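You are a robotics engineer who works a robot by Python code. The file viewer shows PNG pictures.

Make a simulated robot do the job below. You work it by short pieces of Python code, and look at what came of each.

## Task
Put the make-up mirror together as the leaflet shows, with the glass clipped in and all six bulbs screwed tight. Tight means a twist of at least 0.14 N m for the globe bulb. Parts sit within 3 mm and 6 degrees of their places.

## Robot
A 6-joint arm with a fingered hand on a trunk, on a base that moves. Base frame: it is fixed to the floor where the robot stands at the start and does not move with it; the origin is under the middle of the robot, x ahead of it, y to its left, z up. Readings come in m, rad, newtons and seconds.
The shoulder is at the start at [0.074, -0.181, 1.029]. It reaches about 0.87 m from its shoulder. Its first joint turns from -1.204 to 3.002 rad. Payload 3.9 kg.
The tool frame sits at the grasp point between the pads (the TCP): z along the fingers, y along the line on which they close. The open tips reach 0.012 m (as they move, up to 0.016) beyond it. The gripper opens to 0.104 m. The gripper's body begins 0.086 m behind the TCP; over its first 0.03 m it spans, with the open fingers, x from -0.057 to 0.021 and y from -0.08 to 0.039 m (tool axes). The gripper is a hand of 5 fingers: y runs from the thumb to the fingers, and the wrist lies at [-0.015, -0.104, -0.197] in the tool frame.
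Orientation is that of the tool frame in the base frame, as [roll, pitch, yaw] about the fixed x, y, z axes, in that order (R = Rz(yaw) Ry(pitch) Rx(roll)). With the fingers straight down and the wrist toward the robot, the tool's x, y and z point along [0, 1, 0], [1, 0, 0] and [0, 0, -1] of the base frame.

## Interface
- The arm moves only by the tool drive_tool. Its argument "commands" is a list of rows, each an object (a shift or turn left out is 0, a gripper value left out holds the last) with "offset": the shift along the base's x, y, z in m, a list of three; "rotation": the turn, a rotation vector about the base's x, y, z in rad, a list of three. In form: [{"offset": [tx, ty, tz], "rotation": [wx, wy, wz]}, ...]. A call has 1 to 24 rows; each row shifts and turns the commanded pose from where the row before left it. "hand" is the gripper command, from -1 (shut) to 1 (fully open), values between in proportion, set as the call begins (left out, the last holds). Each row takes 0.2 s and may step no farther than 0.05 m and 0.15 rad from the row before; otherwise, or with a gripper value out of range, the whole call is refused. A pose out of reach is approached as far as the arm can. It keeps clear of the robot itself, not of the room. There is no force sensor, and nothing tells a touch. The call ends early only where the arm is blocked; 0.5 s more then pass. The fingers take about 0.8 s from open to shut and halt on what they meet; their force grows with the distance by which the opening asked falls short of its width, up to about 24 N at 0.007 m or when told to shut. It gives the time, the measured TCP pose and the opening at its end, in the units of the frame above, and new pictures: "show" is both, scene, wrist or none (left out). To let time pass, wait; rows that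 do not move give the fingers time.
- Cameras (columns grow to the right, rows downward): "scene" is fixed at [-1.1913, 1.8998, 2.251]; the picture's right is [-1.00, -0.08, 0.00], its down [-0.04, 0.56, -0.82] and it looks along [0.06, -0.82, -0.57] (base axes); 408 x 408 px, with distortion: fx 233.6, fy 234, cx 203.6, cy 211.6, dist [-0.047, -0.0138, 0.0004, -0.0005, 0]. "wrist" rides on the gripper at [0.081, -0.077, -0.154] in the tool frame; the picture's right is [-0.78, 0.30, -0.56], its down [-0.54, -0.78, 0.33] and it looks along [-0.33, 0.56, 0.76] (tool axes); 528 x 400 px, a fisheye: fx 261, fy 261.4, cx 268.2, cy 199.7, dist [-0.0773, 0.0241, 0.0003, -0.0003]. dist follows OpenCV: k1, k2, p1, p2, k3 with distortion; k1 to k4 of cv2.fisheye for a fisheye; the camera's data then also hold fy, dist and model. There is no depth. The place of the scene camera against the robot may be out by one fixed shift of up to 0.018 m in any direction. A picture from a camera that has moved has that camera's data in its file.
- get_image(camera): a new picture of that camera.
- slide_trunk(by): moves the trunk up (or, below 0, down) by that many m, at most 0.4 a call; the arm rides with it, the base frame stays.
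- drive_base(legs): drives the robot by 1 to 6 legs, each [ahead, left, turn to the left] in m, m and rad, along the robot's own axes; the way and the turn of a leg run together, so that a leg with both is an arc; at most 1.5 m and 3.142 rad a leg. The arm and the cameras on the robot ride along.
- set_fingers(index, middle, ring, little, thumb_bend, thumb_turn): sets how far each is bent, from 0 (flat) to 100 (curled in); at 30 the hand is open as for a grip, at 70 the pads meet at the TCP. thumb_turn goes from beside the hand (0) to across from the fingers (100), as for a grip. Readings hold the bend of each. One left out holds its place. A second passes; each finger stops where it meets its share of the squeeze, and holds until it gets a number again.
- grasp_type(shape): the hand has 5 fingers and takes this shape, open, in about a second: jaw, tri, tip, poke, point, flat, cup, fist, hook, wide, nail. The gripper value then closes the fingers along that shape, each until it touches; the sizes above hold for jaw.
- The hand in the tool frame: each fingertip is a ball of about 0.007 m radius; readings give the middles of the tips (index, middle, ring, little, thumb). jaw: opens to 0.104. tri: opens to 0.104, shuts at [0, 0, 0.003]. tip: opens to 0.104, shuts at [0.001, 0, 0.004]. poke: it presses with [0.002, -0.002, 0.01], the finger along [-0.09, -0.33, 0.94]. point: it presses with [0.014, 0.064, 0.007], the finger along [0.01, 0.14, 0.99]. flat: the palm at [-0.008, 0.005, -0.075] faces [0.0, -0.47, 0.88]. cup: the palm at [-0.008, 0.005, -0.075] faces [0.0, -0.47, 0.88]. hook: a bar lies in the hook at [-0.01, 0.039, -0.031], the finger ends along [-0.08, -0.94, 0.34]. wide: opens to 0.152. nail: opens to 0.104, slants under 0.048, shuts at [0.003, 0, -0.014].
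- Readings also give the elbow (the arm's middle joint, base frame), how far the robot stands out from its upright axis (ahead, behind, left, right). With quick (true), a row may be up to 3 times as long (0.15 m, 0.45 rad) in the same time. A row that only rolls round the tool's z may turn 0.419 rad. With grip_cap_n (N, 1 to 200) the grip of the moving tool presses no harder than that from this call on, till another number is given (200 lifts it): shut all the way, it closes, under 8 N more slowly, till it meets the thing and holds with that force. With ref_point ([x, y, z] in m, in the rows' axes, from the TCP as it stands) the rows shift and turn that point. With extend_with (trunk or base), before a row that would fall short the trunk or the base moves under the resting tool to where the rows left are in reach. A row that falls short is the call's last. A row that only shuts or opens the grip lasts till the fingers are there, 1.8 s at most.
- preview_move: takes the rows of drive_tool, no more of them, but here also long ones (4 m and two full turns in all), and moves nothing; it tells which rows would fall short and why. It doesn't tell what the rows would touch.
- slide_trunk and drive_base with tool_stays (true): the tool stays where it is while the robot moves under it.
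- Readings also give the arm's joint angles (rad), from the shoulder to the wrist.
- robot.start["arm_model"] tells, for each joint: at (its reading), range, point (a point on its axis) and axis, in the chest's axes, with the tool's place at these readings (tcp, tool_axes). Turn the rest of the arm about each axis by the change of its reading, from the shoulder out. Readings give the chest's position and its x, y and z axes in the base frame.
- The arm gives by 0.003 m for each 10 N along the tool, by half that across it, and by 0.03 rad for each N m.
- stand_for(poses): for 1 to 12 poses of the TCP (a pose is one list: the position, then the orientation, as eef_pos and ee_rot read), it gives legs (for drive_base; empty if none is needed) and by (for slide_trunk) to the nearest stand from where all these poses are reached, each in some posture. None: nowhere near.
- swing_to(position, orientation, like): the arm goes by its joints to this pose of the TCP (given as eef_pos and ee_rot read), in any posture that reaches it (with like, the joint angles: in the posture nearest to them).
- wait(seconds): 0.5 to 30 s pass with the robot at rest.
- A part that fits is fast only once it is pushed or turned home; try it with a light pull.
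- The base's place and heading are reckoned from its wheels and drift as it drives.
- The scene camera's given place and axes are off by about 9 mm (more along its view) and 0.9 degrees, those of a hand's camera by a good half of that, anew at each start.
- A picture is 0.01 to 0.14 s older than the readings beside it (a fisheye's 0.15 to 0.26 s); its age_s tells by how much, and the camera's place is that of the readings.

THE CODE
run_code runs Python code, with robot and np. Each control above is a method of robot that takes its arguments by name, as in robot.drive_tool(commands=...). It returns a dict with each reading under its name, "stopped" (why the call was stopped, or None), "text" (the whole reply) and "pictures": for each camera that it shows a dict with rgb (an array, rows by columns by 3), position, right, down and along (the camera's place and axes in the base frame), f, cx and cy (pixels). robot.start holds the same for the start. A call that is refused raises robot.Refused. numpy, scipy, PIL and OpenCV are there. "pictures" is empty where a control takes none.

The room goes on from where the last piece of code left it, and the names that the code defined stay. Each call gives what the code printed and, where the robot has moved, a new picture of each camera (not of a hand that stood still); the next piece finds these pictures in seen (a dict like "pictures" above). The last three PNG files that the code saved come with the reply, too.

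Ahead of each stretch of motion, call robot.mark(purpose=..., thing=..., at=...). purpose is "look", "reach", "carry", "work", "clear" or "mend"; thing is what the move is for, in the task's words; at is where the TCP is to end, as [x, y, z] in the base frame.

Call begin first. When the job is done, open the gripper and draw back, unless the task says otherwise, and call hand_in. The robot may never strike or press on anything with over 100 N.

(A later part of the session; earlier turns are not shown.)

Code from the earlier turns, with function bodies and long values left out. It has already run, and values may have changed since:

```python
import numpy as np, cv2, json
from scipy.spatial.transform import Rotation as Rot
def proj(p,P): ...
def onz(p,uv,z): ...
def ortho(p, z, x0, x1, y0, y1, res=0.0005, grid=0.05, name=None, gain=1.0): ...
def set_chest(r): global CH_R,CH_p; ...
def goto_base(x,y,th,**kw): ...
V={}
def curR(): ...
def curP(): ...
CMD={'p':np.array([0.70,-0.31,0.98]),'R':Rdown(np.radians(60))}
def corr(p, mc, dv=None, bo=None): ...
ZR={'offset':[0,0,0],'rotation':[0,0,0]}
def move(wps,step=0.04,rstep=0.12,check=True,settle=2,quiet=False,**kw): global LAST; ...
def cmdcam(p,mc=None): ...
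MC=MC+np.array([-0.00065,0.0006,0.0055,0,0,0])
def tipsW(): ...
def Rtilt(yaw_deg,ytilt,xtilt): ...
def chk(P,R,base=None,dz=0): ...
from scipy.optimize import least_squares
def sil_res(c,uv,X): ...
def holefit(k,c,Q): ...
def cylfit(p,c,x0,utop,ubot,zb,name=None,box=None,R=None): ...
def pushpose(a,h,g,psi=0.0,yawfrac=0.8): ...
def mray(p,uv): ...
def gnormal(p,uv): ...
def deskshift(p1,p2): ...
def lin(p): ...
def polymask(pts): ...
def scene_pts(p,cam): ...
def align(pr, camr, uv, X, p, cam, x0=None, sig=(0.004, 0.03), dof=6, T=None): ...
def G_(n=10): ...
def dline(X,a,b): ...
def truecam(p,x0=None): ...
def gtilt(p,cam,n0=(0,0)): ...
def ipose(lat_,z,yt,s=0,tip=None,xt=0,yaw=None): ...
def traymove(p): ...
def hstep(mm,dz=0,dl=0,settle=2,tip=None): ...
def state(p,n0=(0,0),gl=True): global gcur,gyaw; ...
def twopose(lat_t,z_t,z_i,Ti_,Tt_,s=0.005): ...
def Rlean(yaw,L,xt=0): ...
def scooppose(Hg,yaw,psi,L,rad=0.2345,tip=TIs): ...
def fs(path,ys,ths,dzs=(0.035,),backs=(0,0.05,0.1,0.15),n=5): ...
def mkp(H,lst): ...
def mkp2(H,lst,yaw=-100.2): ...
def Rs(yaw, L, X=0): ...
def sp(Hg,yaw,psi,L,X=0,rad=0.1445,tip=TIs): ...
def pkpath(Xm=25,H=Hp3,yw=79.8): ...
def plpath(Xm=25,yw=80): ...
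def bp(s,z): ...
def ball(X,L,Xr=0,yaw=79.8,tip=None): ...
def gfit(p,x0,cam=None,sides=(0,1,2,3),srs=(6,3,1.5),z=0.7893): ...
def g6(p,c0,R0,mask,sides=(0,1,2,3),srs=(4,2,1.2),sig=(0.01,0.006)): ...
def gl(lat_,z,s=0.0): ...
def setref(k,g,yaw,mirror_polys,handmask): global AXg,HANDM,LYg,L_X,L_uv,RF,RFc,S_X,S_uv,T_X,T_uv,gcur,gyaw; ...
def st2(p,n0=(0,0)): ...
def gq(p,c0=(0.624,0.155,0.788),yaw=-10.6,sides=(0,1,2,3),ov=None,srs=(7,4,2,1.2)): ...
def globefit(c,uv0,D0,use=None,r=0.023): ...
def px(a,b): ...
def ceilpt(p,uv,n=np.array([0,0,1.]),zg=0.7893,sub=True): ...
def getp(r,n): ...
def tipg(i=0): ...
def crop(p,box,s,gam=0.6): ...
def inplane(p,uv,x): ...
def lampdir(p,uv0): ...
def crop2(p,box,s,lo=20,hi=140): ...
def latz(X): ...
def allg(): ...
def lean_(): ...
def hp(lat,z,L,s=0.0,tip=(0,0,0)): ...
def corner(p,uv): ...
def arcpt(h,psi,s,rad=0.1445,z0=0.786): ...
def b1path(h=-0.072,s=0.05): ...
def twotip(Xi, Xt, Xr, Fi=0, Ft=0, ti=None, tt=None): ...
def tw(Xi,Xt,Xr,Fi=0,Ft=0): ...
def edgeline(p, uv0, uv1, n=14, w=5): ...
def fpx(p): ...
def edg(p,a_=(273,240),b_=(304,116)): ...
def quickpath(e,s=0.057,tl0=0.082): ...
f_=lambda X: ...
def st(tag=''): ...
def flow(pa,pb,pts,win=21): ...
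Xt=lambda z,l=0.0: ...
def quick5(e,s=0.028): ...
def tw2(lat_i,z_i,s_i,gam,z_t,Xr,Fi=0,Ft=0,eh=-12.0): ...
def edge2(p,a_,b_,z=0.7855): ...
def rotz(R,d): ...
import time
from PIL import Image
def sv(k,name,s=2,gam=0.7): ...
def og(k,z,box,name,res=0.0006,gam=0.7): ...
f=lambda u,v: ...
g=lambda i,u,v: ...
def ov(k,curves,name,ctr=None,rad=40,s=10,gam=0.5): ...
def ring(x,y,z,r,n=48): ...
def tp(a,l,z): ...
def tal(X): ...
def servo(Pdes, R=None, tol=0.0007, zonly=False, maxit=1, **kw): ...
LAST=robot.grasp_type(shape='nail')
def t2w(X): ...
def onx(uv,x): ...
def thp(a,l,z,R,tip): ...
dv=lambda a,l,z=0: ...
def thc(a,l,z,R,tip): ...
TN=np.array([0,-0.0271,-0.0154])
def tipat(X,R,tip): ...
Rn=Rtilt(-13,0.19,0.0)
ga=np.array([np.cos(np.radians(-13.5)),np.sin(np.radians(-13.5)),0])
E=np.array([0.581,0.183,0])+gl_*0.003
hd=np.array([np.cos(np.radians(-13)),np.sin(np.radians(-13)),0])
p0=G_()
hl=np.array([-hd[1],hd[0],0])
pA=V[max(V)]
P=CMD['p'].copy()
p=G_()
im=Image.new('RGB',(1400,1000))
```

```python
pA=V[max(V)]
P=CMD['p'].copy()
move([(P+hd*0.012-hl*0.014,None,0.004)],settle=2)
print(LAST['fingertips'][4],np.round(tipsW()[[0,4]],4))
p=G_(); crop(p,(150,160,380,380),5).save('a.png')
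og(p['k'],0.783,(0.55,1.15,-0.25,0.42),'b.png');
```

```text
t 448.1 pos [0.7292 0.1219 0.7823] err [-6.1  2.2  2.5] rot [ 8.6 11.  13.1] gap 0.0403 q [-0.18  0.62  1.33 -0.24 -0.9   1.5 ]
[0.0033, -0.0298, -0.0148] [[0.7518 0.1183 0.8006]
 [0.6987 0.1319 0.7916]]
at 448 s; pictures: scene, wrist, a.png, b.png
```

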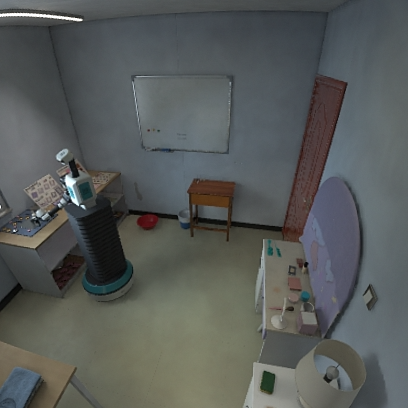

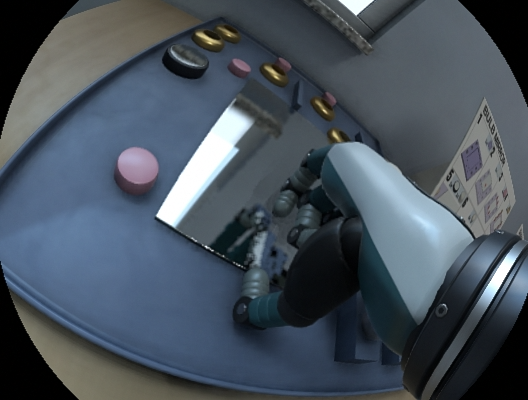

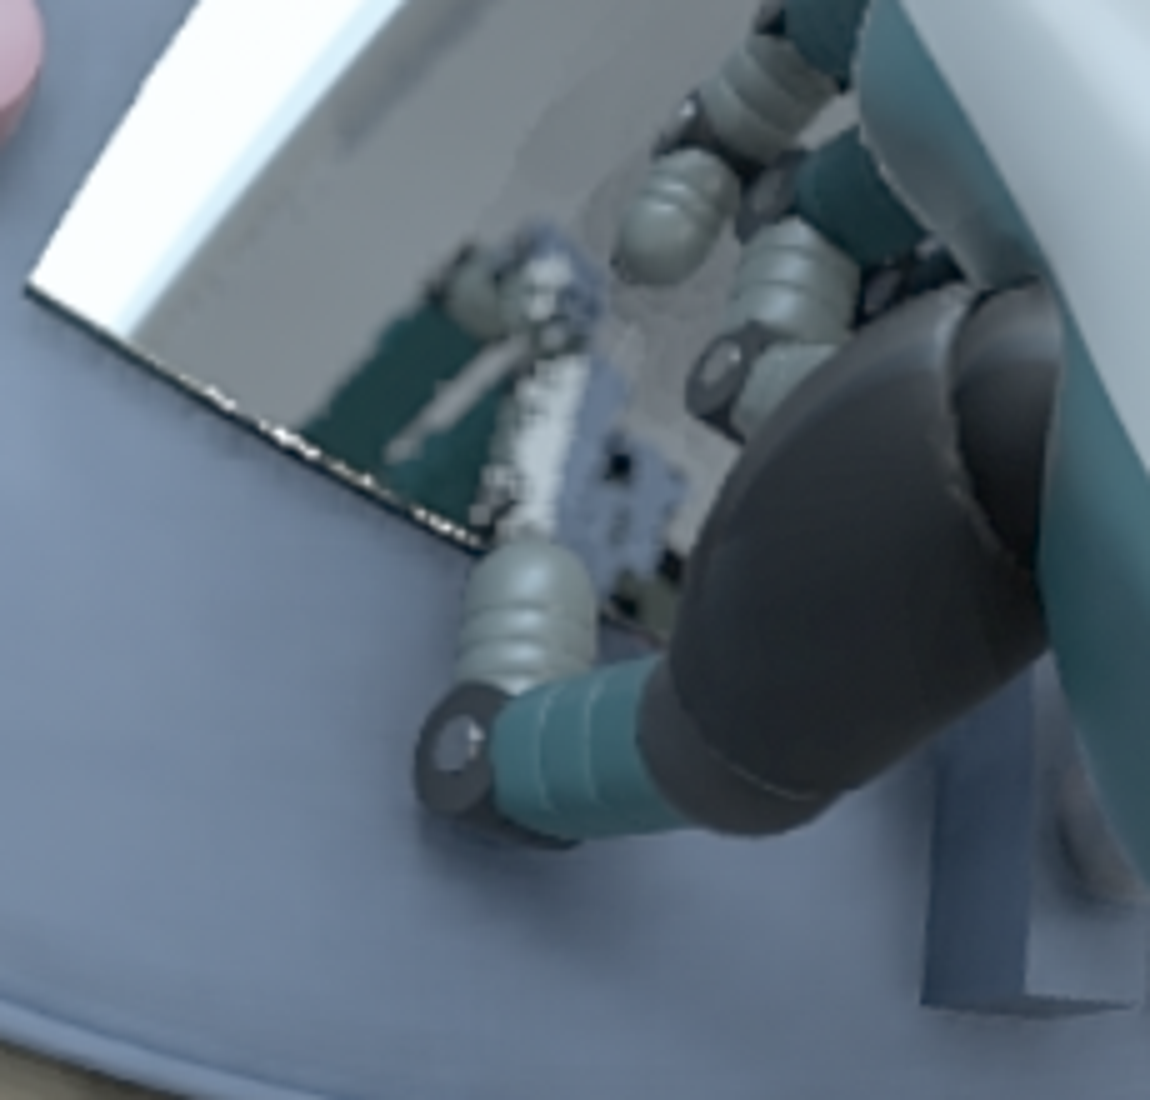

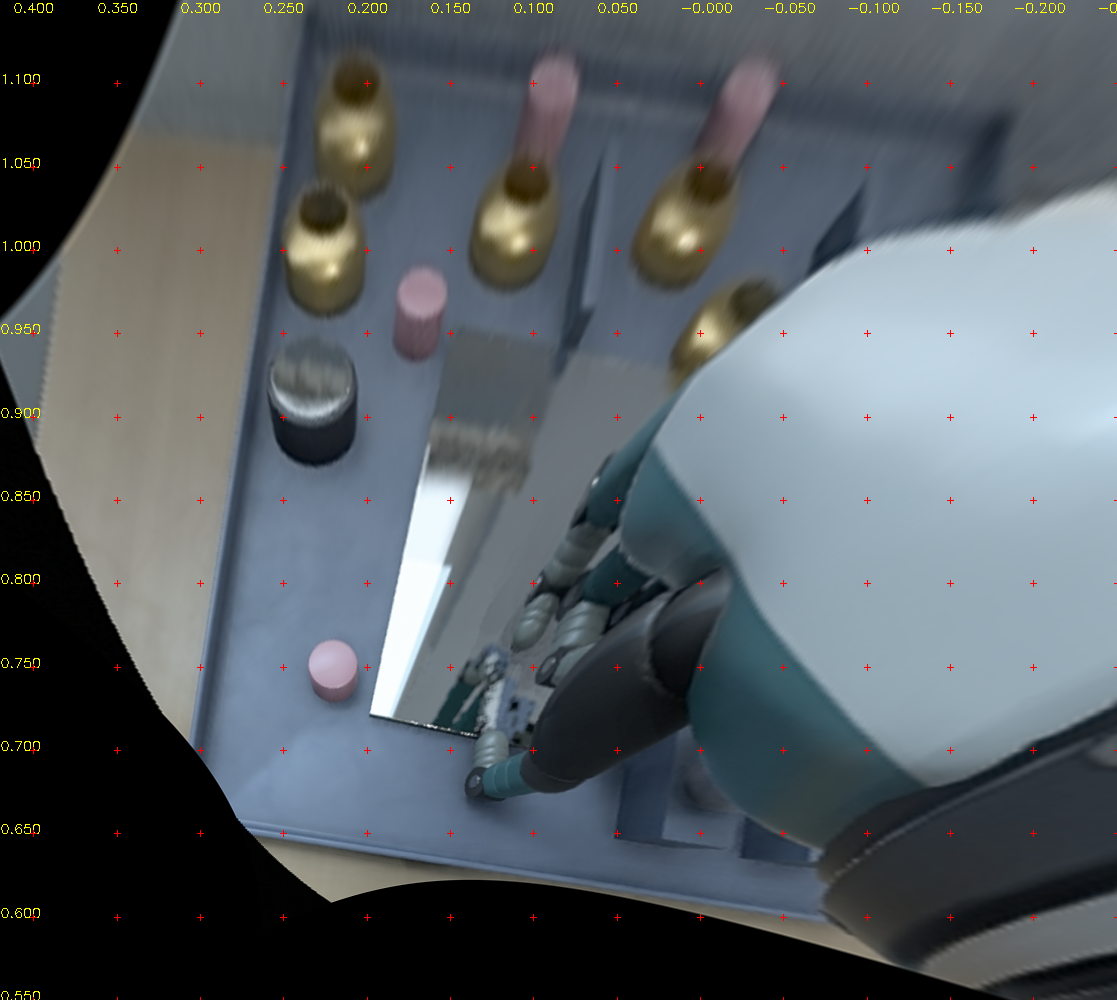

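```python
pA=V[max(V)]
P=CMD['p'].copy()
robot.mark(purpose='work',thing='glass (raise its near edge)',at=list(map(float,P+[0,0,0.01])))
move([(P+hl*0.004+hd*0.001,None,0.004)],settle=1)
print(LAST['fingertips'][4],np.round(tipsW()[[0,4]],4))
P=CMD['p'].copy()
move([(P+[0,0,0.009],None,0.003)],settle=2)
print(LAST['fingertips'][4],np.round(tipsW()[[0,4]],4))
p=G_(); crop(p,(130,160,380,380),5).save('a.png')
```

```text
t 449.0 pos [0.7311 0.1236 0.782 ] err [-6.   0.3  2.2] rot [ 7.6 11.2 12.1] gap 0.0403 q [-0.18  0.62  1.32 -0.24 -0.91  1.48]
[0.0021, -0.0305, -0.014] [[0.7537 0.12   0.8003]
 [0.6998 0.1325 0.7904]]
t 450.5 pos [0.7338 0.1228 0.7856] err [-3.3 -0.5 -3.2] rot [4.7 2.6 9.1] gap 0.0446 q [-0.18  0.63  1.34 -0.25 -0.92  1.5 ]
[0.0044, -0.0319, -0.0132] [[0.7562 0.1192 0.8041]
 [0.7017 0.1344 0.7926]]
at 451 s; pictures: scene, wrist, a.png
```

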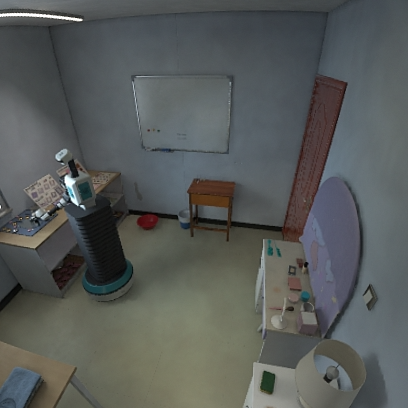

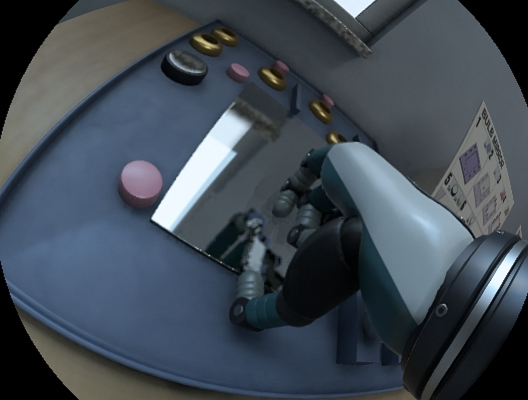

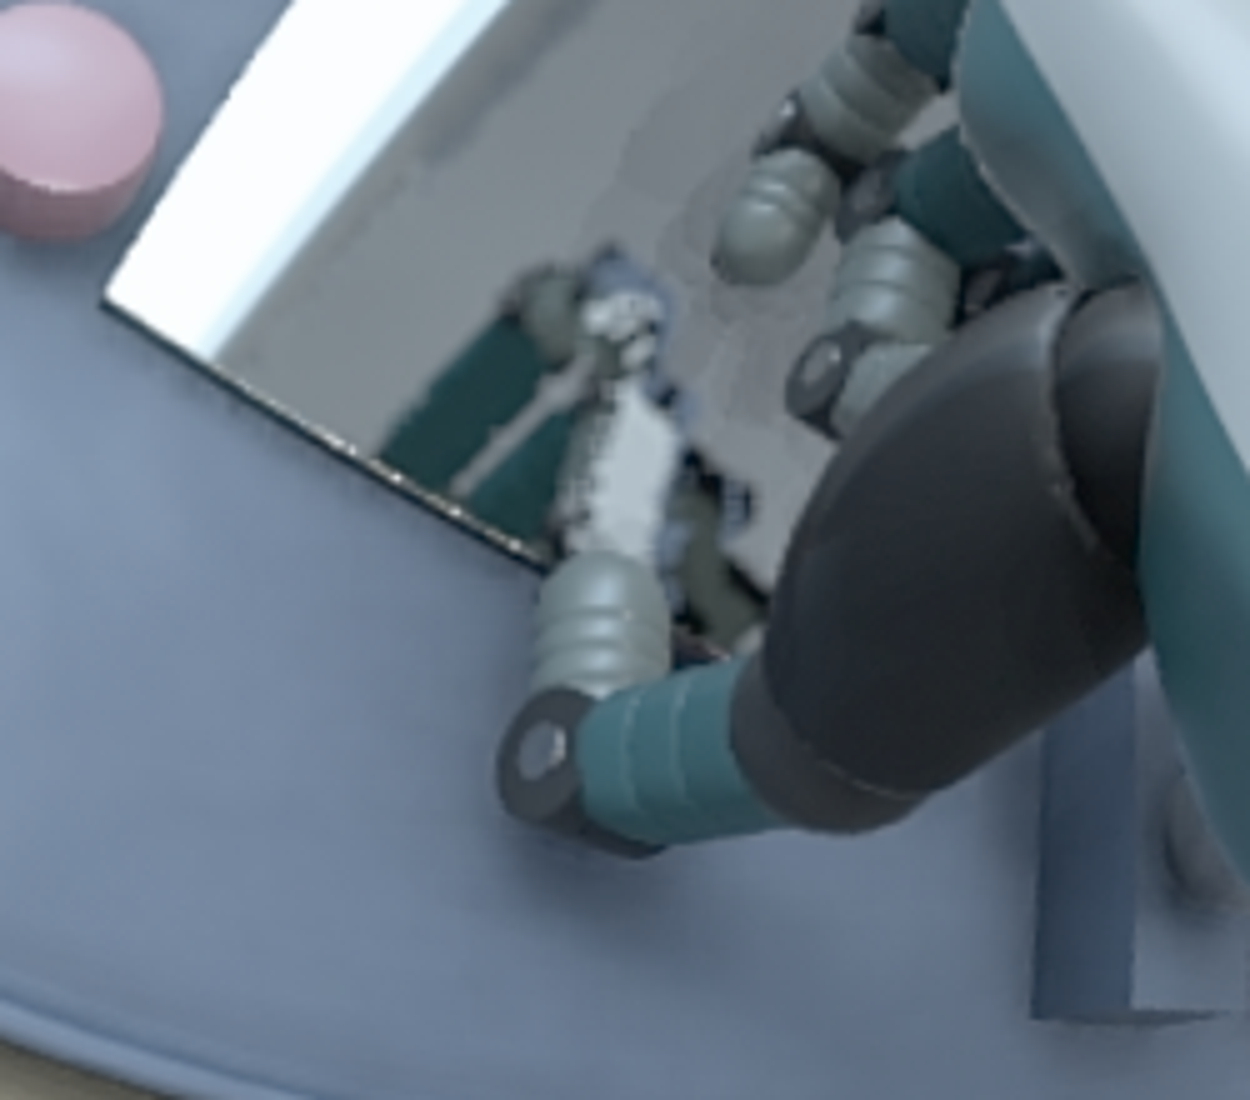

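```python
pB=V[max(V)]; print(pA['k'],pB['k'])
im=Image.new('RGB',(1500,900)); im.paste(crop(pA,(140,60,320,260),4,0.8),(0,0)); im.paste(crop(pB,(140,60,320,260),4,0.8),(750,0)); im.save('a.png')
```

```text
217 218
at 451 s; pictures: a.png
```

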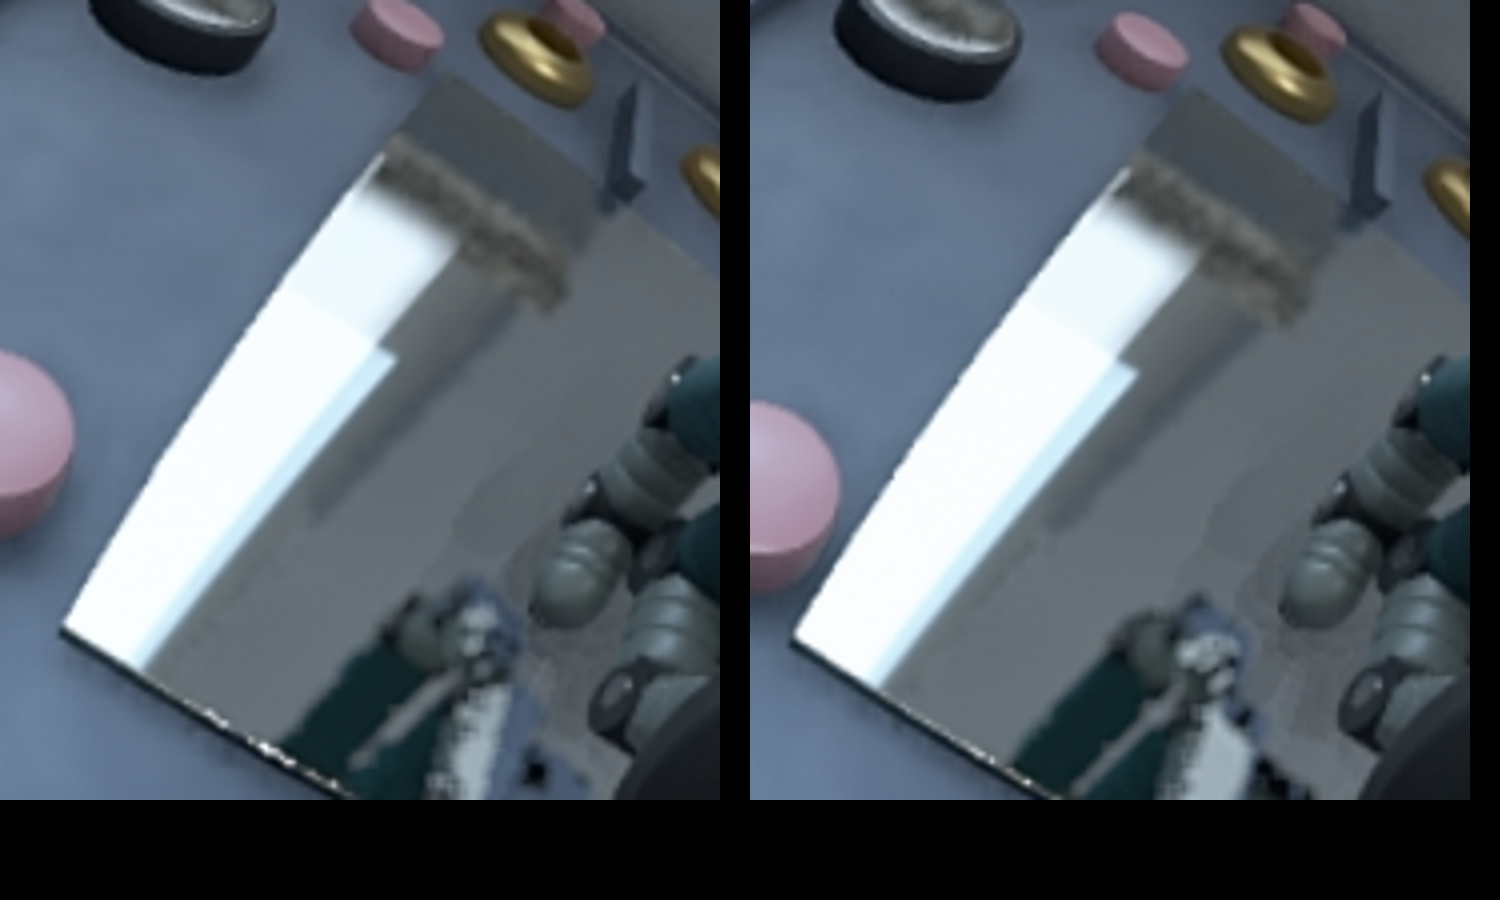

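```python
x,y=0.812,-0.066
ims=[]
for k,(x,y) in [(89,(0.8115,-0.066)),(91,(0.8115,-0.066)),(204,(0.7935,-0.098)),(205,(0.7935,-0.098))]:
    ims.append(ov(k,[ring(x,y,0.785,0.0118),ring(x,y,0.804,0.0118)],None,rad=24,s=9,gam=0.9))
Image.fromarray(np.hstack(ims)).save('a.png')
```

```text
at 451 s; pictures: a.png
```

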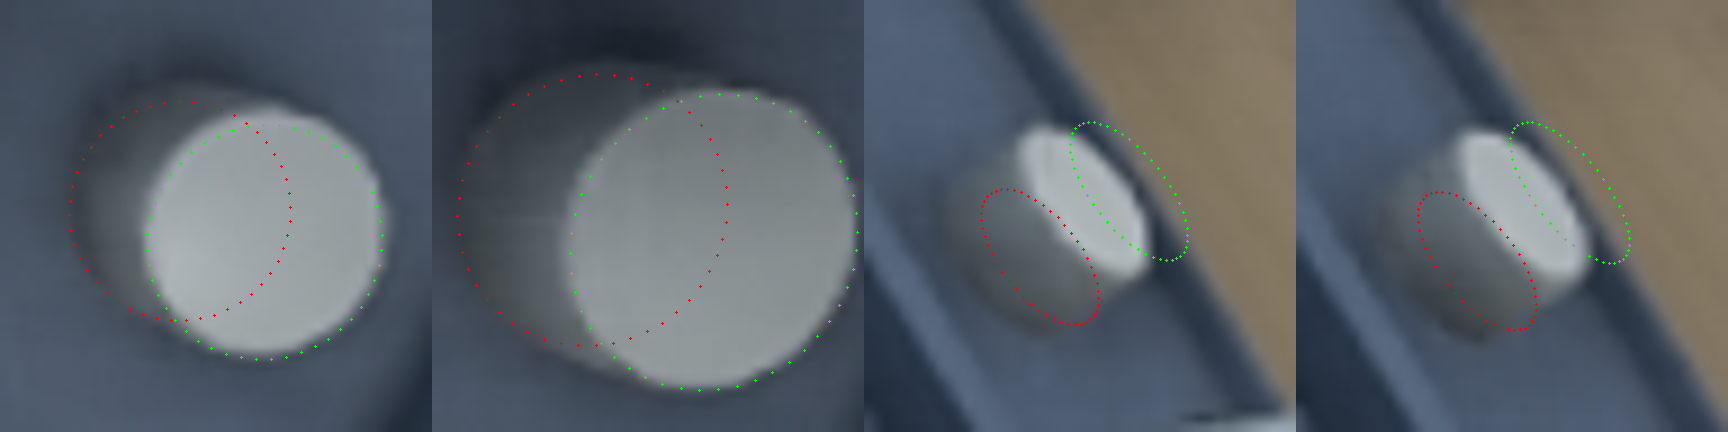

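```python
def arcpose(H,yaw,th,pitch,r=0.21,under=0.009,X=0):
    # H hinge; plate rises toward the robot by th deg; hand z tilted 'pitch' deg from vertical toward the robot
    a=np.array([np.cos(np.radians(yaw)),np.sin(np.radians(yaw)),0]); t=np.radians(th)
    u=-a*np.cos(t)+np.array([0,0,np.sin(t)])
    R=Rtilt(yaw,np.sin(np.radians(pitch)),0)@Rot.from_euler('y',np.radians(X)).as_matrix()
    return (np.array(H)+u*r,R)
Hg=np.array([0.935,0.08,0.785]); Hf=np.array([0.725,-0.40,0.80])
pick=[(np.array([0.895,0.23,0.797]),Rtilt(-10,0.05,0)),(np.array([0.68,0.135,0.797]),Rtilt(-10,0.05,0))]+[arcpose(Hg,-16,t,p) for t,p in [(4,45),(25,50),(45,45),(65,28),(82,12)]]+[(np.array([0.88,0.09,1.06]),Rtilt(-12,0.17,0))]
place=[(np.array([0.70,-0.39,1.06]),Rtilt(-10,0.17,0))]+[arcpose(Hf,-10,t,p) for t,p in [(82,12),(45,45),(25,50),(4,45)]]
t0=time.time()
print('pick'); r1=fs(pick,(-0.1,0.0,0.1,0.2,0.3),(-0.2,0.1,0.4,0.7,1.0),(0.035,),(0,0.05),n=6); print(time.time()-t0)
print('place'); r2=fs(place,(-0.3,-0.2,-0.1,0.0,0.1,0.2),(-0.5,-0.2,0.1,0.4),(0.035,),(0,0.08,0.16),n=8)
```

```text
pick
(-1.0, array([ 0.118, -0.1  , -0.2  ]), 0.035)
(-1.0, array([ 0.118, -0.1  ,  0.1  ]), 0.035)
(-1.0, array([ 0.118, -0.1  ,  0.4  ]), 0.035)
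(-1.0, array([ 0.118, -0.1  ,  0.7  ]), 0.035)
(-1.0, array([ 0.118, -0.1  ,  1.   ]), 0.035)
(-1.0, array([ 0.068, -0.1  , -0.2  ]), 0.035)
0.1721198558807373
place
(0.36, array([ 0.038, -0.1  ,  0.4  ]), 0.035)
(0.22, array([-0.054, -0.2  ,  0.4  ]), 0.035)
(0.21, array([-0.042, -0.1  ,  0.4  ]), 0.035)
(0.19, array([ 0.026, -0.2  ,  0.4  ]), 0.035)
(0.15, array([-0.066, -0.3  ,  0.4  ]), 0.035)
(0.15, array([0.154, 0.2  , 0.1  ]), 0.035)
(0.08, array([ 0.142,  0.1  , -0.5  ]), 0.035)
(0.07, array([ 0.106, -0.2  ,  0.4  ]), 0.035)
at 451 s; pictures: none, as the robot has not moved
```

```python
for base in [(0.0513,0.2,0.948),(0.15,0.2,0.6),(0.15,0.2,0.3),(0.16,0.3,0.3),(0.14,0.1,0.6),(0.13,0.0,0.6),(0.15,0.2,0.95)]:
    print(base,[float(chk(P,R,base,0.035)[0]) for P,R in pick])
for P,R in pick: print(np.round(P,3),chk(P,R,(0.15,0.2,0.6),0.035))
```

```text
(0.0513, 0.2, 0.948) [-1.0, 0.59, 0.28, 0.51, 0.66, 0.6, 0.51, 0.28]
(0.15, 0.2, 0.6) [-1.0, 0.17, 0.19, 0.21, 0.28, 0.44, 0.64, 0.62]
(0.15, 0.2, 0.3) [-1.0, -0.04, 0.09, 0.07, 0.09, 0.16, 0.35, 0.35]
(0.16, 0.3, 0.3) [-1.0, 0.15, 0.22, 0.23, 0.22, 0.34, 0.51, 0.54]
(0.14, 0.1, 0.6) [-1.0, 0.03, 0.12, 0.11, 0.15, 0.28, 0.48, 0.5]
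(0.13, 0.0, 0.6) [-1.0, -0.03, -1.0, 0.02, 0.09, 0.2, 0.1, 0.36]
(0.15, 0.2, 0.95) [0.21, 0.4, 0.28, 0.34, 0.51, 0.49, 0.14, -1.0]
[0.895 0.23  0.797] (-1, None)
[0.68  0.135 0.797] (np.float64(0.17), array([-0.09,  0.13,  0.  ,  1.54, -0.43, -0.99,  0.97]))
[0.734 0.138 0.8  ] (np.float64(0.19), array([ 0.  ,  0.12,  0.  ,  0.93, -1.83, -0.87,  2.3 ]))
[0.752 0.132 0.874] (np.float64(0.21), array([-0.05,  0.15,  0.  ,  1.18, -1.73, -0.87,  2.11]))
[0.792 0.121 0.933] (np.float64(0.28), array([-0.01,  0.21,  0.  ,  1.38, -1.35, -0.82,  1.72]))
[0.85  0.104 0.975] (np.float64(0.44), array([ 0.19,  0.32,  0.  ,  1.48, -0.64, -0.98,  1.11]))
[0.907 0.088 0.993] (np.float64(0.64), array([ 0.48,  0.42,  0.  ,  1.27, -0.22, -1.15,  0.82]))
[0.88 0.09 1.06] (np.float64(0.62), array([ 0.46,  0.5 ,  0.  ,  1.54, -0.06, -1.39,  0.72]))
at 451 s; pictures: none, as the robot has not moved
```

```python
pick[0]=(np.array([0.893,0.232,0.797]),Rtilt(-10,0.04,0))
r1=fs(pick,(0.15,0.2,0.25,0.3,0.35,0.4),(0.4,0.55,0.7,0.85,1.0),(0.035,0,-0.04),(0,0.03,0.06),n=8)
btn=[(np.array([0.949,-0.11,0.798]),Rtilt(-45,0.1,0))]
r2=fs(btn+pick[1:],(0.1,0.15,0.2,0.25,0.3,0.35),(0.3,0.45,0.6,0.75,0.9),(0.035,0,-0.04),(0,0.03),n=6)
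print(LAST['stands out'],LAST['trunk travel left (down, up)'] if 'trunk travel left (down, up)' in LAST else LAST.keys())
```

```text
(0.34, array([0.172, 0.35 , 0.55 ]), 0)
(0.34, array([0.178, 0.4  , 0.4  ]), -0.04)
(0.33, array([0.172, 0.35 , 0.55 ]), -0.04)
(0.31, array([0.172, 0.35 , 0.4  ]), -0.04)
(0.3, array([0.142, 0.35 , 0.55 ]), -0.04)
(0.28, array([0.166, 0.3  , 0.55 ]), -0.04)
(0.26, array([0.16, 0.25, 0.7 ]), 0)
(0.26, array([0.16, 0.25, 0.7 ]), -0.04)
(-0.06, array([0.142, 0.1  , 0.9  ]), -0.04)
(-1.0, array([0.142, 0.1  , 0.3  ]), 0.035)
(-1.0, array([0.142, 0.1  , 0.3  ]), 0)
(-1.0, array([0.142, 0.1  , 0.3  ]), -0.04)
(-1.0, array([0.142, 0.1  , 0.45 ]), 0.035)
(-1.0, array([0.142, 0.1  , 0.45 ]), 0)
[0.371, 0.323, 0.284, 0.651] [-0.419, 0.038]
at 451 s; pictures: none, as the robot has not moved
```

```python
P=CMD['p'].copy()
robot.mark(purpose='clear',thing='glass',at=list(map(float,P-hd*0.018+[0,0,0.03])))
move([(P-hd*0.018+[0,0,0.001],None,0.009),(P-hd*0.014+[0,0,0.03],None,0.03),(np.array([0.77,0.17,0.845]),Rtilt(-10,0.08,0),0.04)],settle=0)
robot.mark(purpose='reach',thing='knob',at=[0.893,0.232,0.797])
LAST=robot.grasp_type(shape='tri')
r=goto_base(0.16,0.33,0.55,tool_stays=True); LAST=r
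print(r['text'])
```

```text
t 452.3 pos [0.7703 0.1723 0.8434] err [ 0.3  2.3 -1.6] rot [-0.6  2.6  6.7] gap 0.0386 q [ 0.    0.69  1.39  0.02 -1.09  1.21]
t 457.4 stopped None pos [0.7723 0.1744 0.8429] rot [3.064 0.002 1.399] gap 0.0968 q [-0.01  0.44  0.    1.64 -0.09 -1.1   0.87] bend [31.0, 30.0, 95.0, 96.0, 35.0, 97.0]
base [0.1588, 0.3291, 0.548] [0.499, 0.326, 0.284, 0.513]
time: 457.4
eef_pos: [0.7723, 0.1744, 0.8429]
ee_rot: [3.064, 0.002, 1.399]
finger_gap: 0.0968
shape: tri
bend: [31.0, 30.0, 95.0, 96.0, 35.0, 97.0]
fingertips: [[0.0093, 0.0568, 0.0035], [-0.009, 0.0595, 0.0048], [-0.0252, -0.007, -0.0554], [-0.0359, -0.0075, -0.0621], [0.0004, -0.0589, 0.001]]
joint angles: [-0.014, 0.442, 0.0, 1.635, -0.094, -1.101, 0.869]
elbow: [0.3602, 0.0736, 1.0167]
trunk travel left (down, up): [-0.419, 0.038]
robot x, y, heading: [0.1588, 0.3291, 0.548]
stands out: [0.499, 0.326, 0.284, 0.513]
chest position: [0.1387, 0.3115, 1.3154]
chest axes: [[0.8524, 0.5229, -0.0045], [-0.5229, 0.8524, 0.0031], [0.0054, -0.0003, 1.0]]
at 457 s; pictures: scene, wrist
```

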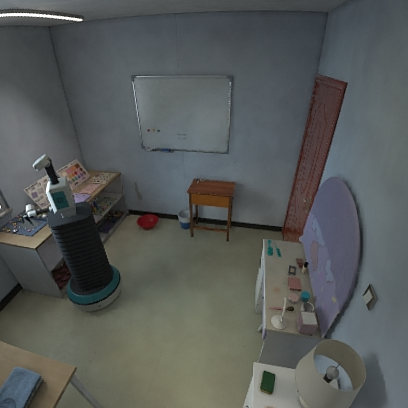

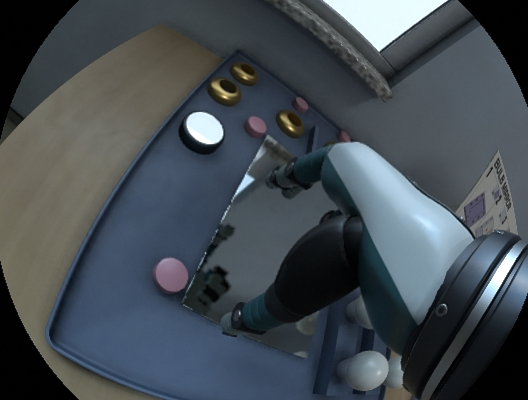

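```python
CMD['p']=curP().copy(); CMD['R']=curR().copy(); Bv=np.array(LAST['robot x, y, heading']); set_chest(LAST)
p=G_(); print(p['k']); og(p['k'],0.787,(0.6,1.12,-0.1,0.36),'b.png',res=0.0005)
ov(p['k'],[ring(0.895,0.232,0.785,0.0235),ring(0.895,0.232,0.800,0.0225)],'a.png',rad=36,s=10);
```

```text
219
at 460 s; pictures: b.png, a.png
```

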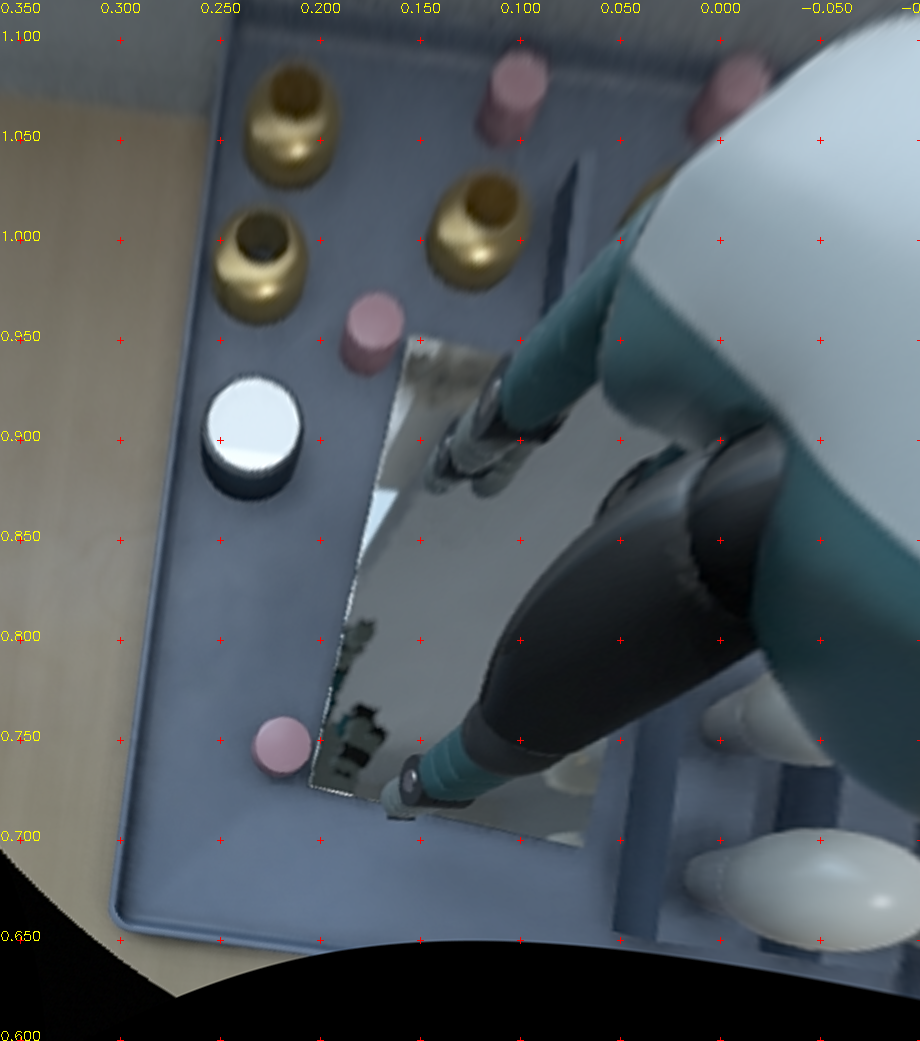

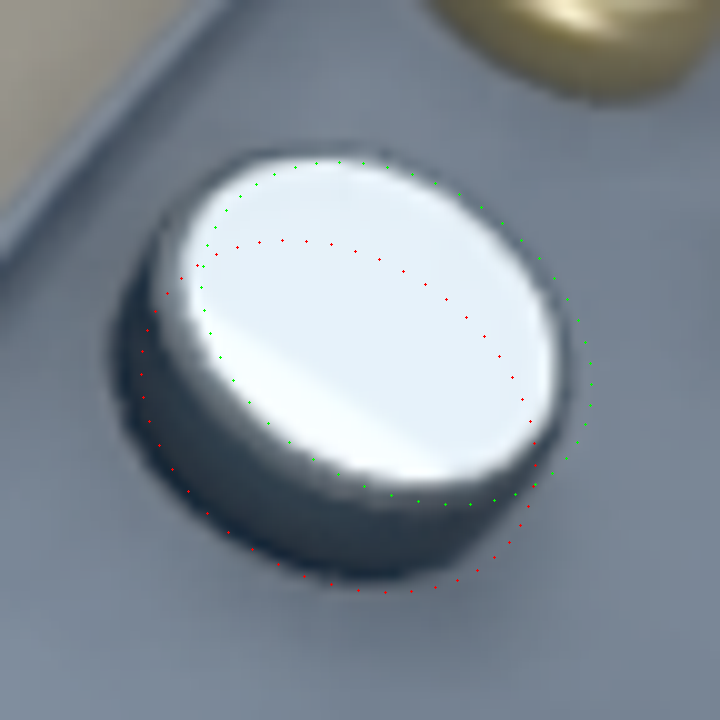

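```python
Rk=Rtilt(-9,0.055,0.0); K=np.array([0.8955,0.2355,0.0])
print(chk(K+[0,0,0.797],Rk))
move([(K+[-0.03,-0.01,0.835],Rk,0.04),(K+[-0.001,0,0.816],Rk,0.02)],hand=0.08,settle=2)
print(LAST['fingertips'],np.round(tipsW()[[0,1,4]],4))
p=G_(); ov(p['k'],[ring(K[0],K[1],0.785,0.0235),ring(K[0],K[1],0.800,0.0225)],'a.png',rad=50,s=9);
```

```text
(np.float64(0.21), array([ 0.58,  0.29,  0.  ,  0.71, -0.22, -0.73,  0.74]))
t 464.1 pos [0.8955 0.2323 0.8141] err [ 1.  -3.2 -1.9] rot [-1.4 -2.4 -0.7] gap 0.0548 q [ 0.53  0.3   0.87 -0.19 -0.83  0.72]
[[0.0089, 0.0355, 0.0045], [-0.0096, 0.0345, 0.0037], [-0.0252, -0.007, -0.0554], [-0.0359, -0.0075, -0.0621], [0.0006, -0.0361, 0.0034]] [[0.9322 0.2355 0.8116]
 [0.9282 0.2174 0.8124]
 [0.8602 0.2385 0.8086]]
at 464 s; pictures: scene, wrist, a.png
```

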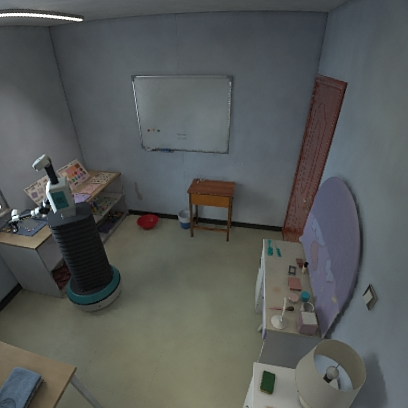

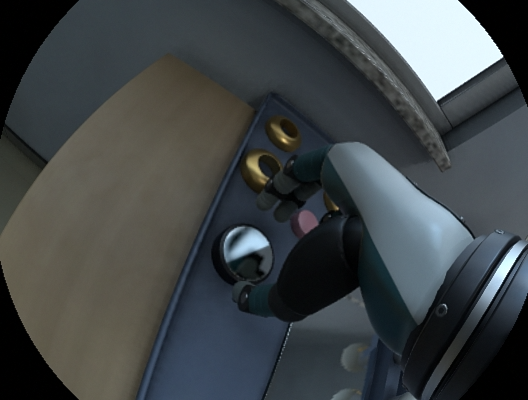

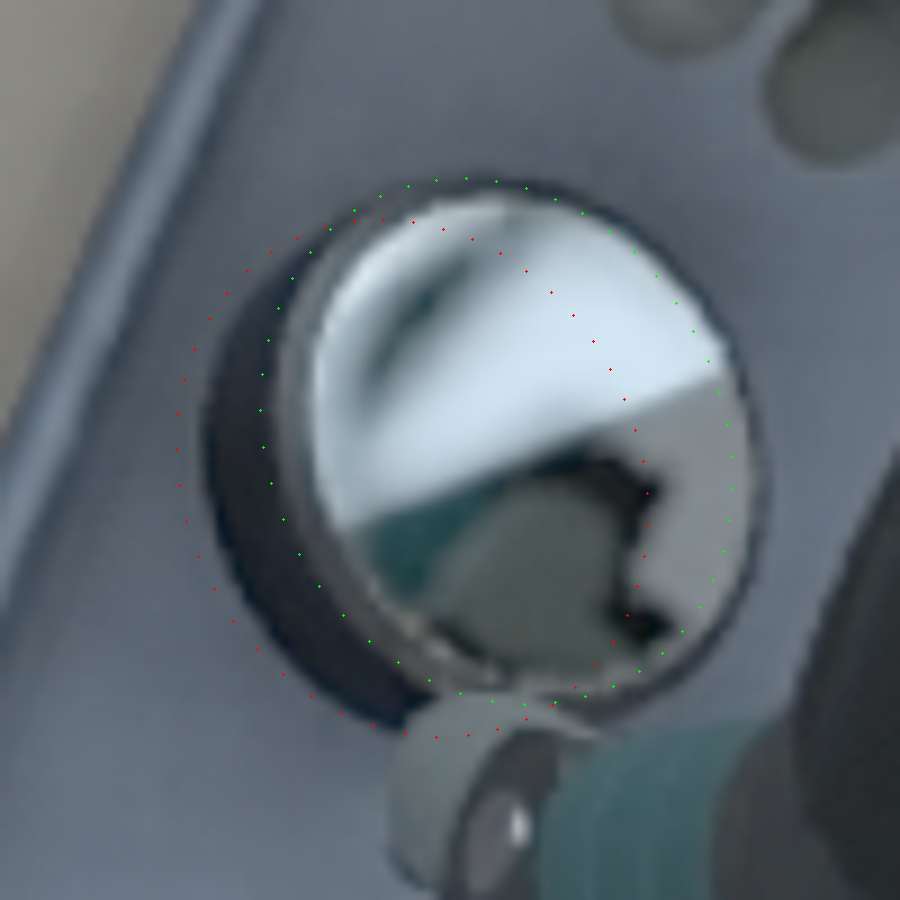

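```python
def ovc(c,p,curves,name,ctr=None,rad=40,s=10,gam=0.6):
    allp=np.vstack([proj(c,q) for q in curves]); u,v=(allp.mean(0) if ctr is None else ctr); u,v=int(u),int(v)
    box=(u-rad,v-rad,u+rad,v+rad); im=np.array(crop(p,box,s,gam))
    cols=[(255,0,0),(0,255,0),(255,255,0),(0,255,255),(255,0,255)]
    for j,q in enumerate(curves):
        for uv in proj(c,q):
            cv2.circle(im,(int((uv[0]-box[0]+0.5)*s),int((uv[1]-box[1]+0.5)*s)),1,cols[j%5],-1)
    if name: Image.fromarray(im).save(name)
    return im
cc=cmdcam(p)
def kn(x): return [ring(x[0],x[1],x[2],0.0235,72),ring(x[0],x[1],x[2]+x[3],x[4],72)]
# hand-picked outline points (crop origin from the last overlay)
c_=corr(p,MC); u0,v0=np.vstack([proj(c_,q) for q in [ring(K[0],K[1],0.785,0.0235),ring(K[0],K[1],0.800,0.0225)]]).mean(0).astype(int)-50
f=lambda L: (np.array(L)+0.5)/9-0.5+[u0,v0]
bot=f([(232,315),(207,390),(202,450),(212,525),(245,605),(300,675),(370,720)])
top=f([(480,178),(560,186),(650,237),(715,315),(757,410),(768,500),(752,600),(700,680),(283,340),(277,420),(298,530),(345,605)])
def res(x):
    return np.r_[np.linalg.norm(onz(cc,bot,x[2])[:,:2]-x[:2],axis=1)-0.0235,np.linalg.norm(onz(cc,top,x[2]+x[3])[:,:2]-x[:2],axis=1)-x[4],(x[2]-0.785)*0.3]*1000
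s=least_squares(res,[0.8955,0.2355,0.785,0.015,0.023],x_scale=0.001); print(s.x,np.round(s.fun,1))
ovc(cc,p,kn(s.x),'a.png',rad=50,s=9); Kc=s.x.copy()
print(Rk.T@(np.r_[Kc[:2],0.797]-CMD['p']))
```

```text
[0.8925 0.2363 0.7856 0.0155 0.0237] [ 0.8  0.2 -0.  -0.1 -0.2 -0.1 -0.3 -0.3  0.   0.  -0.3 -0.2 -0.1  0.4  0.7  0.2 -0.1  0.1 -0.4  0.2]
[ 0.0005 -0.0031  0.0189]
at 464 s; pictures: a.png
```

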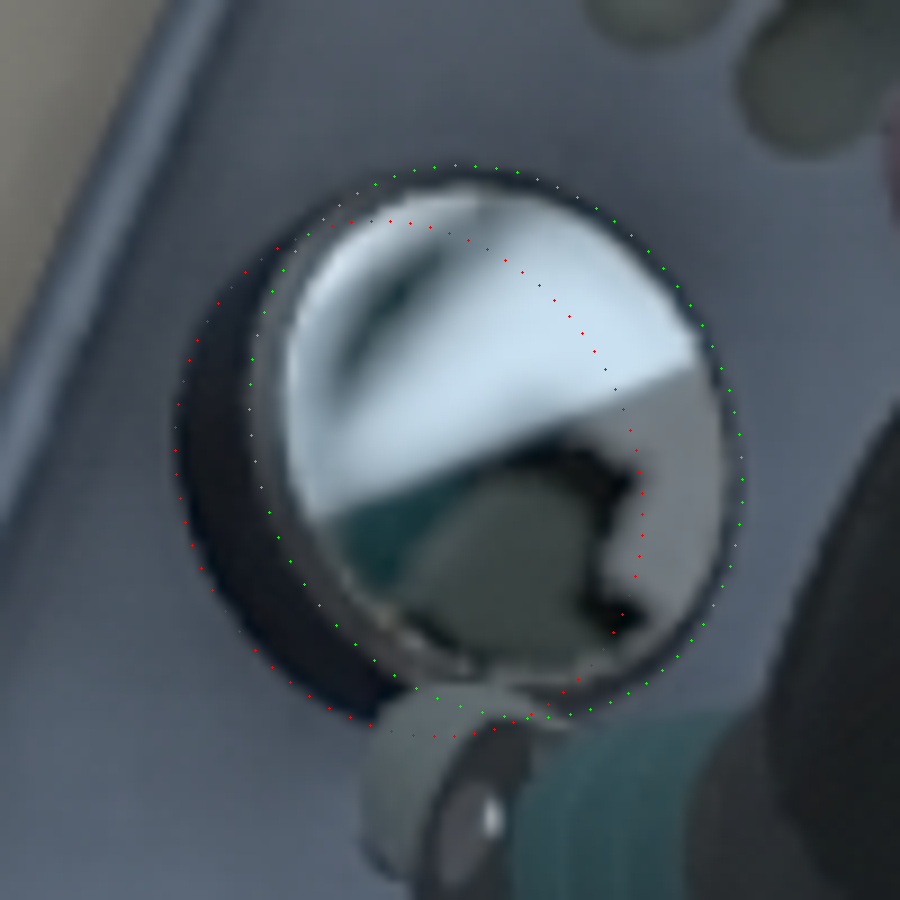

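```python
Pk=np.array([Kc[0],Kc[1],0.7974])
move([(Pk,Rk,0.007)],settle=2)
print(np.round(tipsW()[[0,1,4]],4))
LAST=robot.drive_tool(commands=[ZR]*4,hand=-1.0,grip_cap_n=200); print(LAST['finger_gap'],LAST['bend'],LAST['fingertips'],curP()-CMD['p']); print(np.round(tipsW()[[0,1,4]],4))
p=G_(); pK0=p; cc=cmdcam(p); ovc(cc,p,kn(Kc),'a.png',rad=55,s=9);
```

```text
t 465.1 pos [0.8911 0.2345 0.797 ] err [-1.4 -1.8 -0.4] rot [-3.4 -2.1 -0.7] gap 0.0545 q [ 0.53  0.29  0.8  -0.22 -0.77  0.75]
[[0.9278 0.2377 0.7945]
 [0.9238 0.2196 0.7953]
 [0.8558 0.2407 0.7915]]
0.0386 [54.0, 55.0, 100.0, 100.0, 55.0, 100.0] [[0.0086, 0.0279, 0.0045], [-0.0089, 0.0269, 0.0039], [-0.0245, -0.0062, -0.0644], [-0.0365, -0.0076, -0.0685], [-0.0001, -0.0288, 0.0037]] [-0.0015 -0.0014 -0.0003]
[[0.9201 0.239  0.7942]
 [0.9163 0.2219 0.7948]
 [0.8628 0.2393 0.7917]]
at 467 s; pictures: scene, wrist, a.png
```

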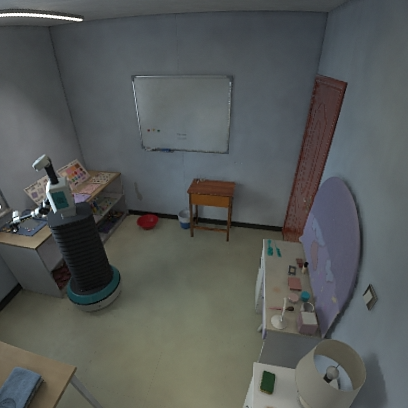

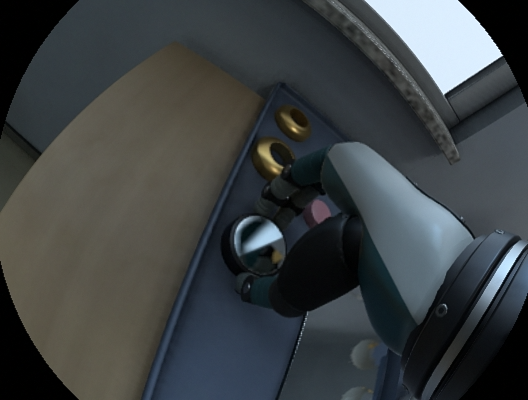

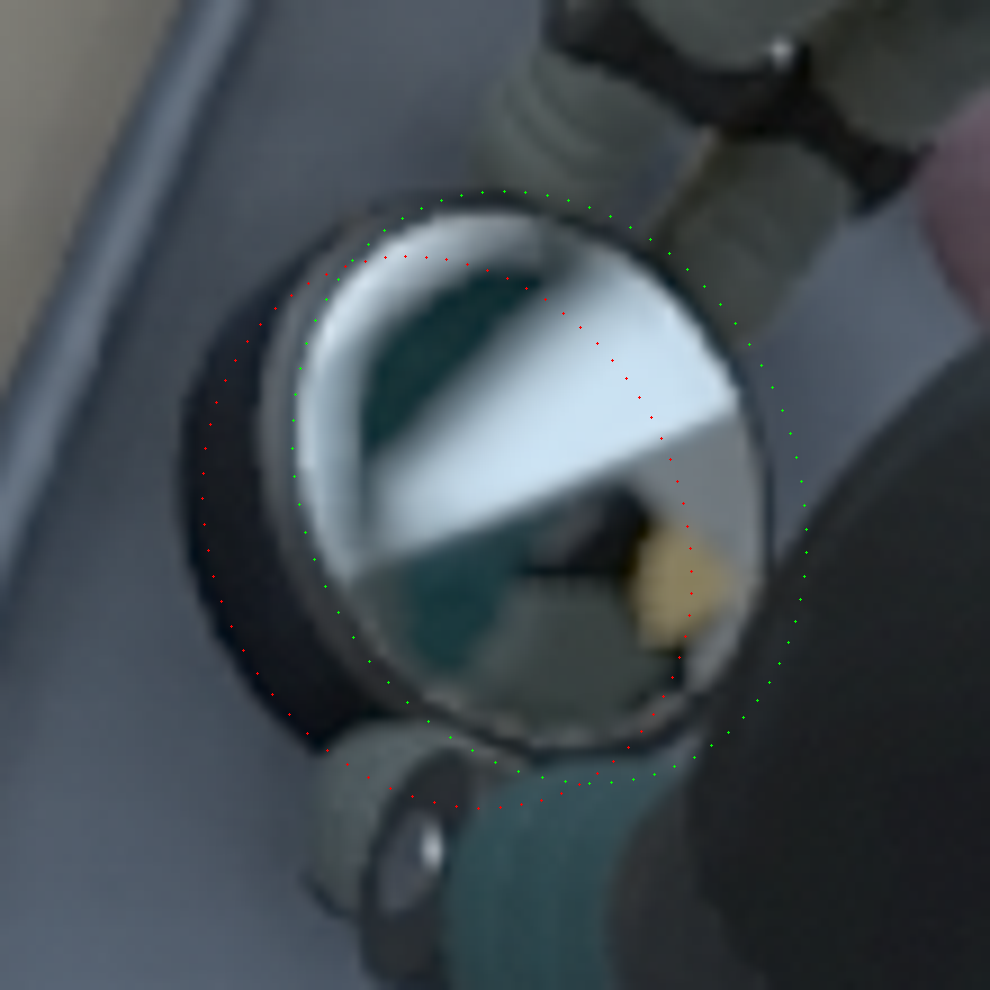

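```python
ga=np.array([np.cos(np.radians(-12.4)),np.sin(np.radians(-12.4)),0]); gl_=np.array([-ga[1],ga[0],0])
E=np.array([0.7275,0.205,0])-gl_*0.069
Rq=Rtilt(-12.4,0.055,0.0)
Pq=E-ga*0.028+[0,0,0.7974]
robot.mark(purpose='carry',thing='knob (pusher for the glass)',at=list(map(float,Pq)))
move([(Pk+[-0.003,0,0.018],None,0.012),(0.5*(Pk+Pq)+[0,0,0.028],Rq,0.04),(Pq+[0,0,0.014],Rq,0.035),(Pq+[0,0,0.007],Rq,0.007)],settle=2)
print(LAST['finger_gap'],LAST['fingertips'],np.round(tipsW()[[0,1,4]],4))
p=G_(); cc=cmdcam(p)
im=Image.new('RGB',(1500,750)); im.paste(crop(pK0,(200,180,320,300),6,0.6),(0,0)); im.paste(crop(p,(200,180,320,300),6,0.6),(750,0)); im.save('a.png')
q=dict(cc); q['rgb']=((np.clip(p['rgb']/255.,0,1)**0.7)*255).astype(np.float32); ortho(q,0.789,0.62,0.98,0.02,0.32,res=0.0004,name='b.png');
```

```text
t 469.5 pos [0.6853 0.142  0.8068] err [-0.  -1.6  2.4] rot [-0.6 -2.5 -1.4] gap 0.0365 q [-0.31  0.46  1.8  -0.17 -1.05  1.07]
0.0365 [[0.0092, 0.0272, 0.0042], [-0.0096, 0.0267, 0.0035], [-0.0258, -0.0049, -0.0657], [-0.0364, -0.0061, -0.0697], [-0.0003, -0.0269, 0.0019]] [[0.714  0.1451 0.8042]
 [0.7094 0.1268 0.8048]
 [0.6591 0.1475 0.8034]]
at 470 s; pictures: scene, wrist, a.png, b.png
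```

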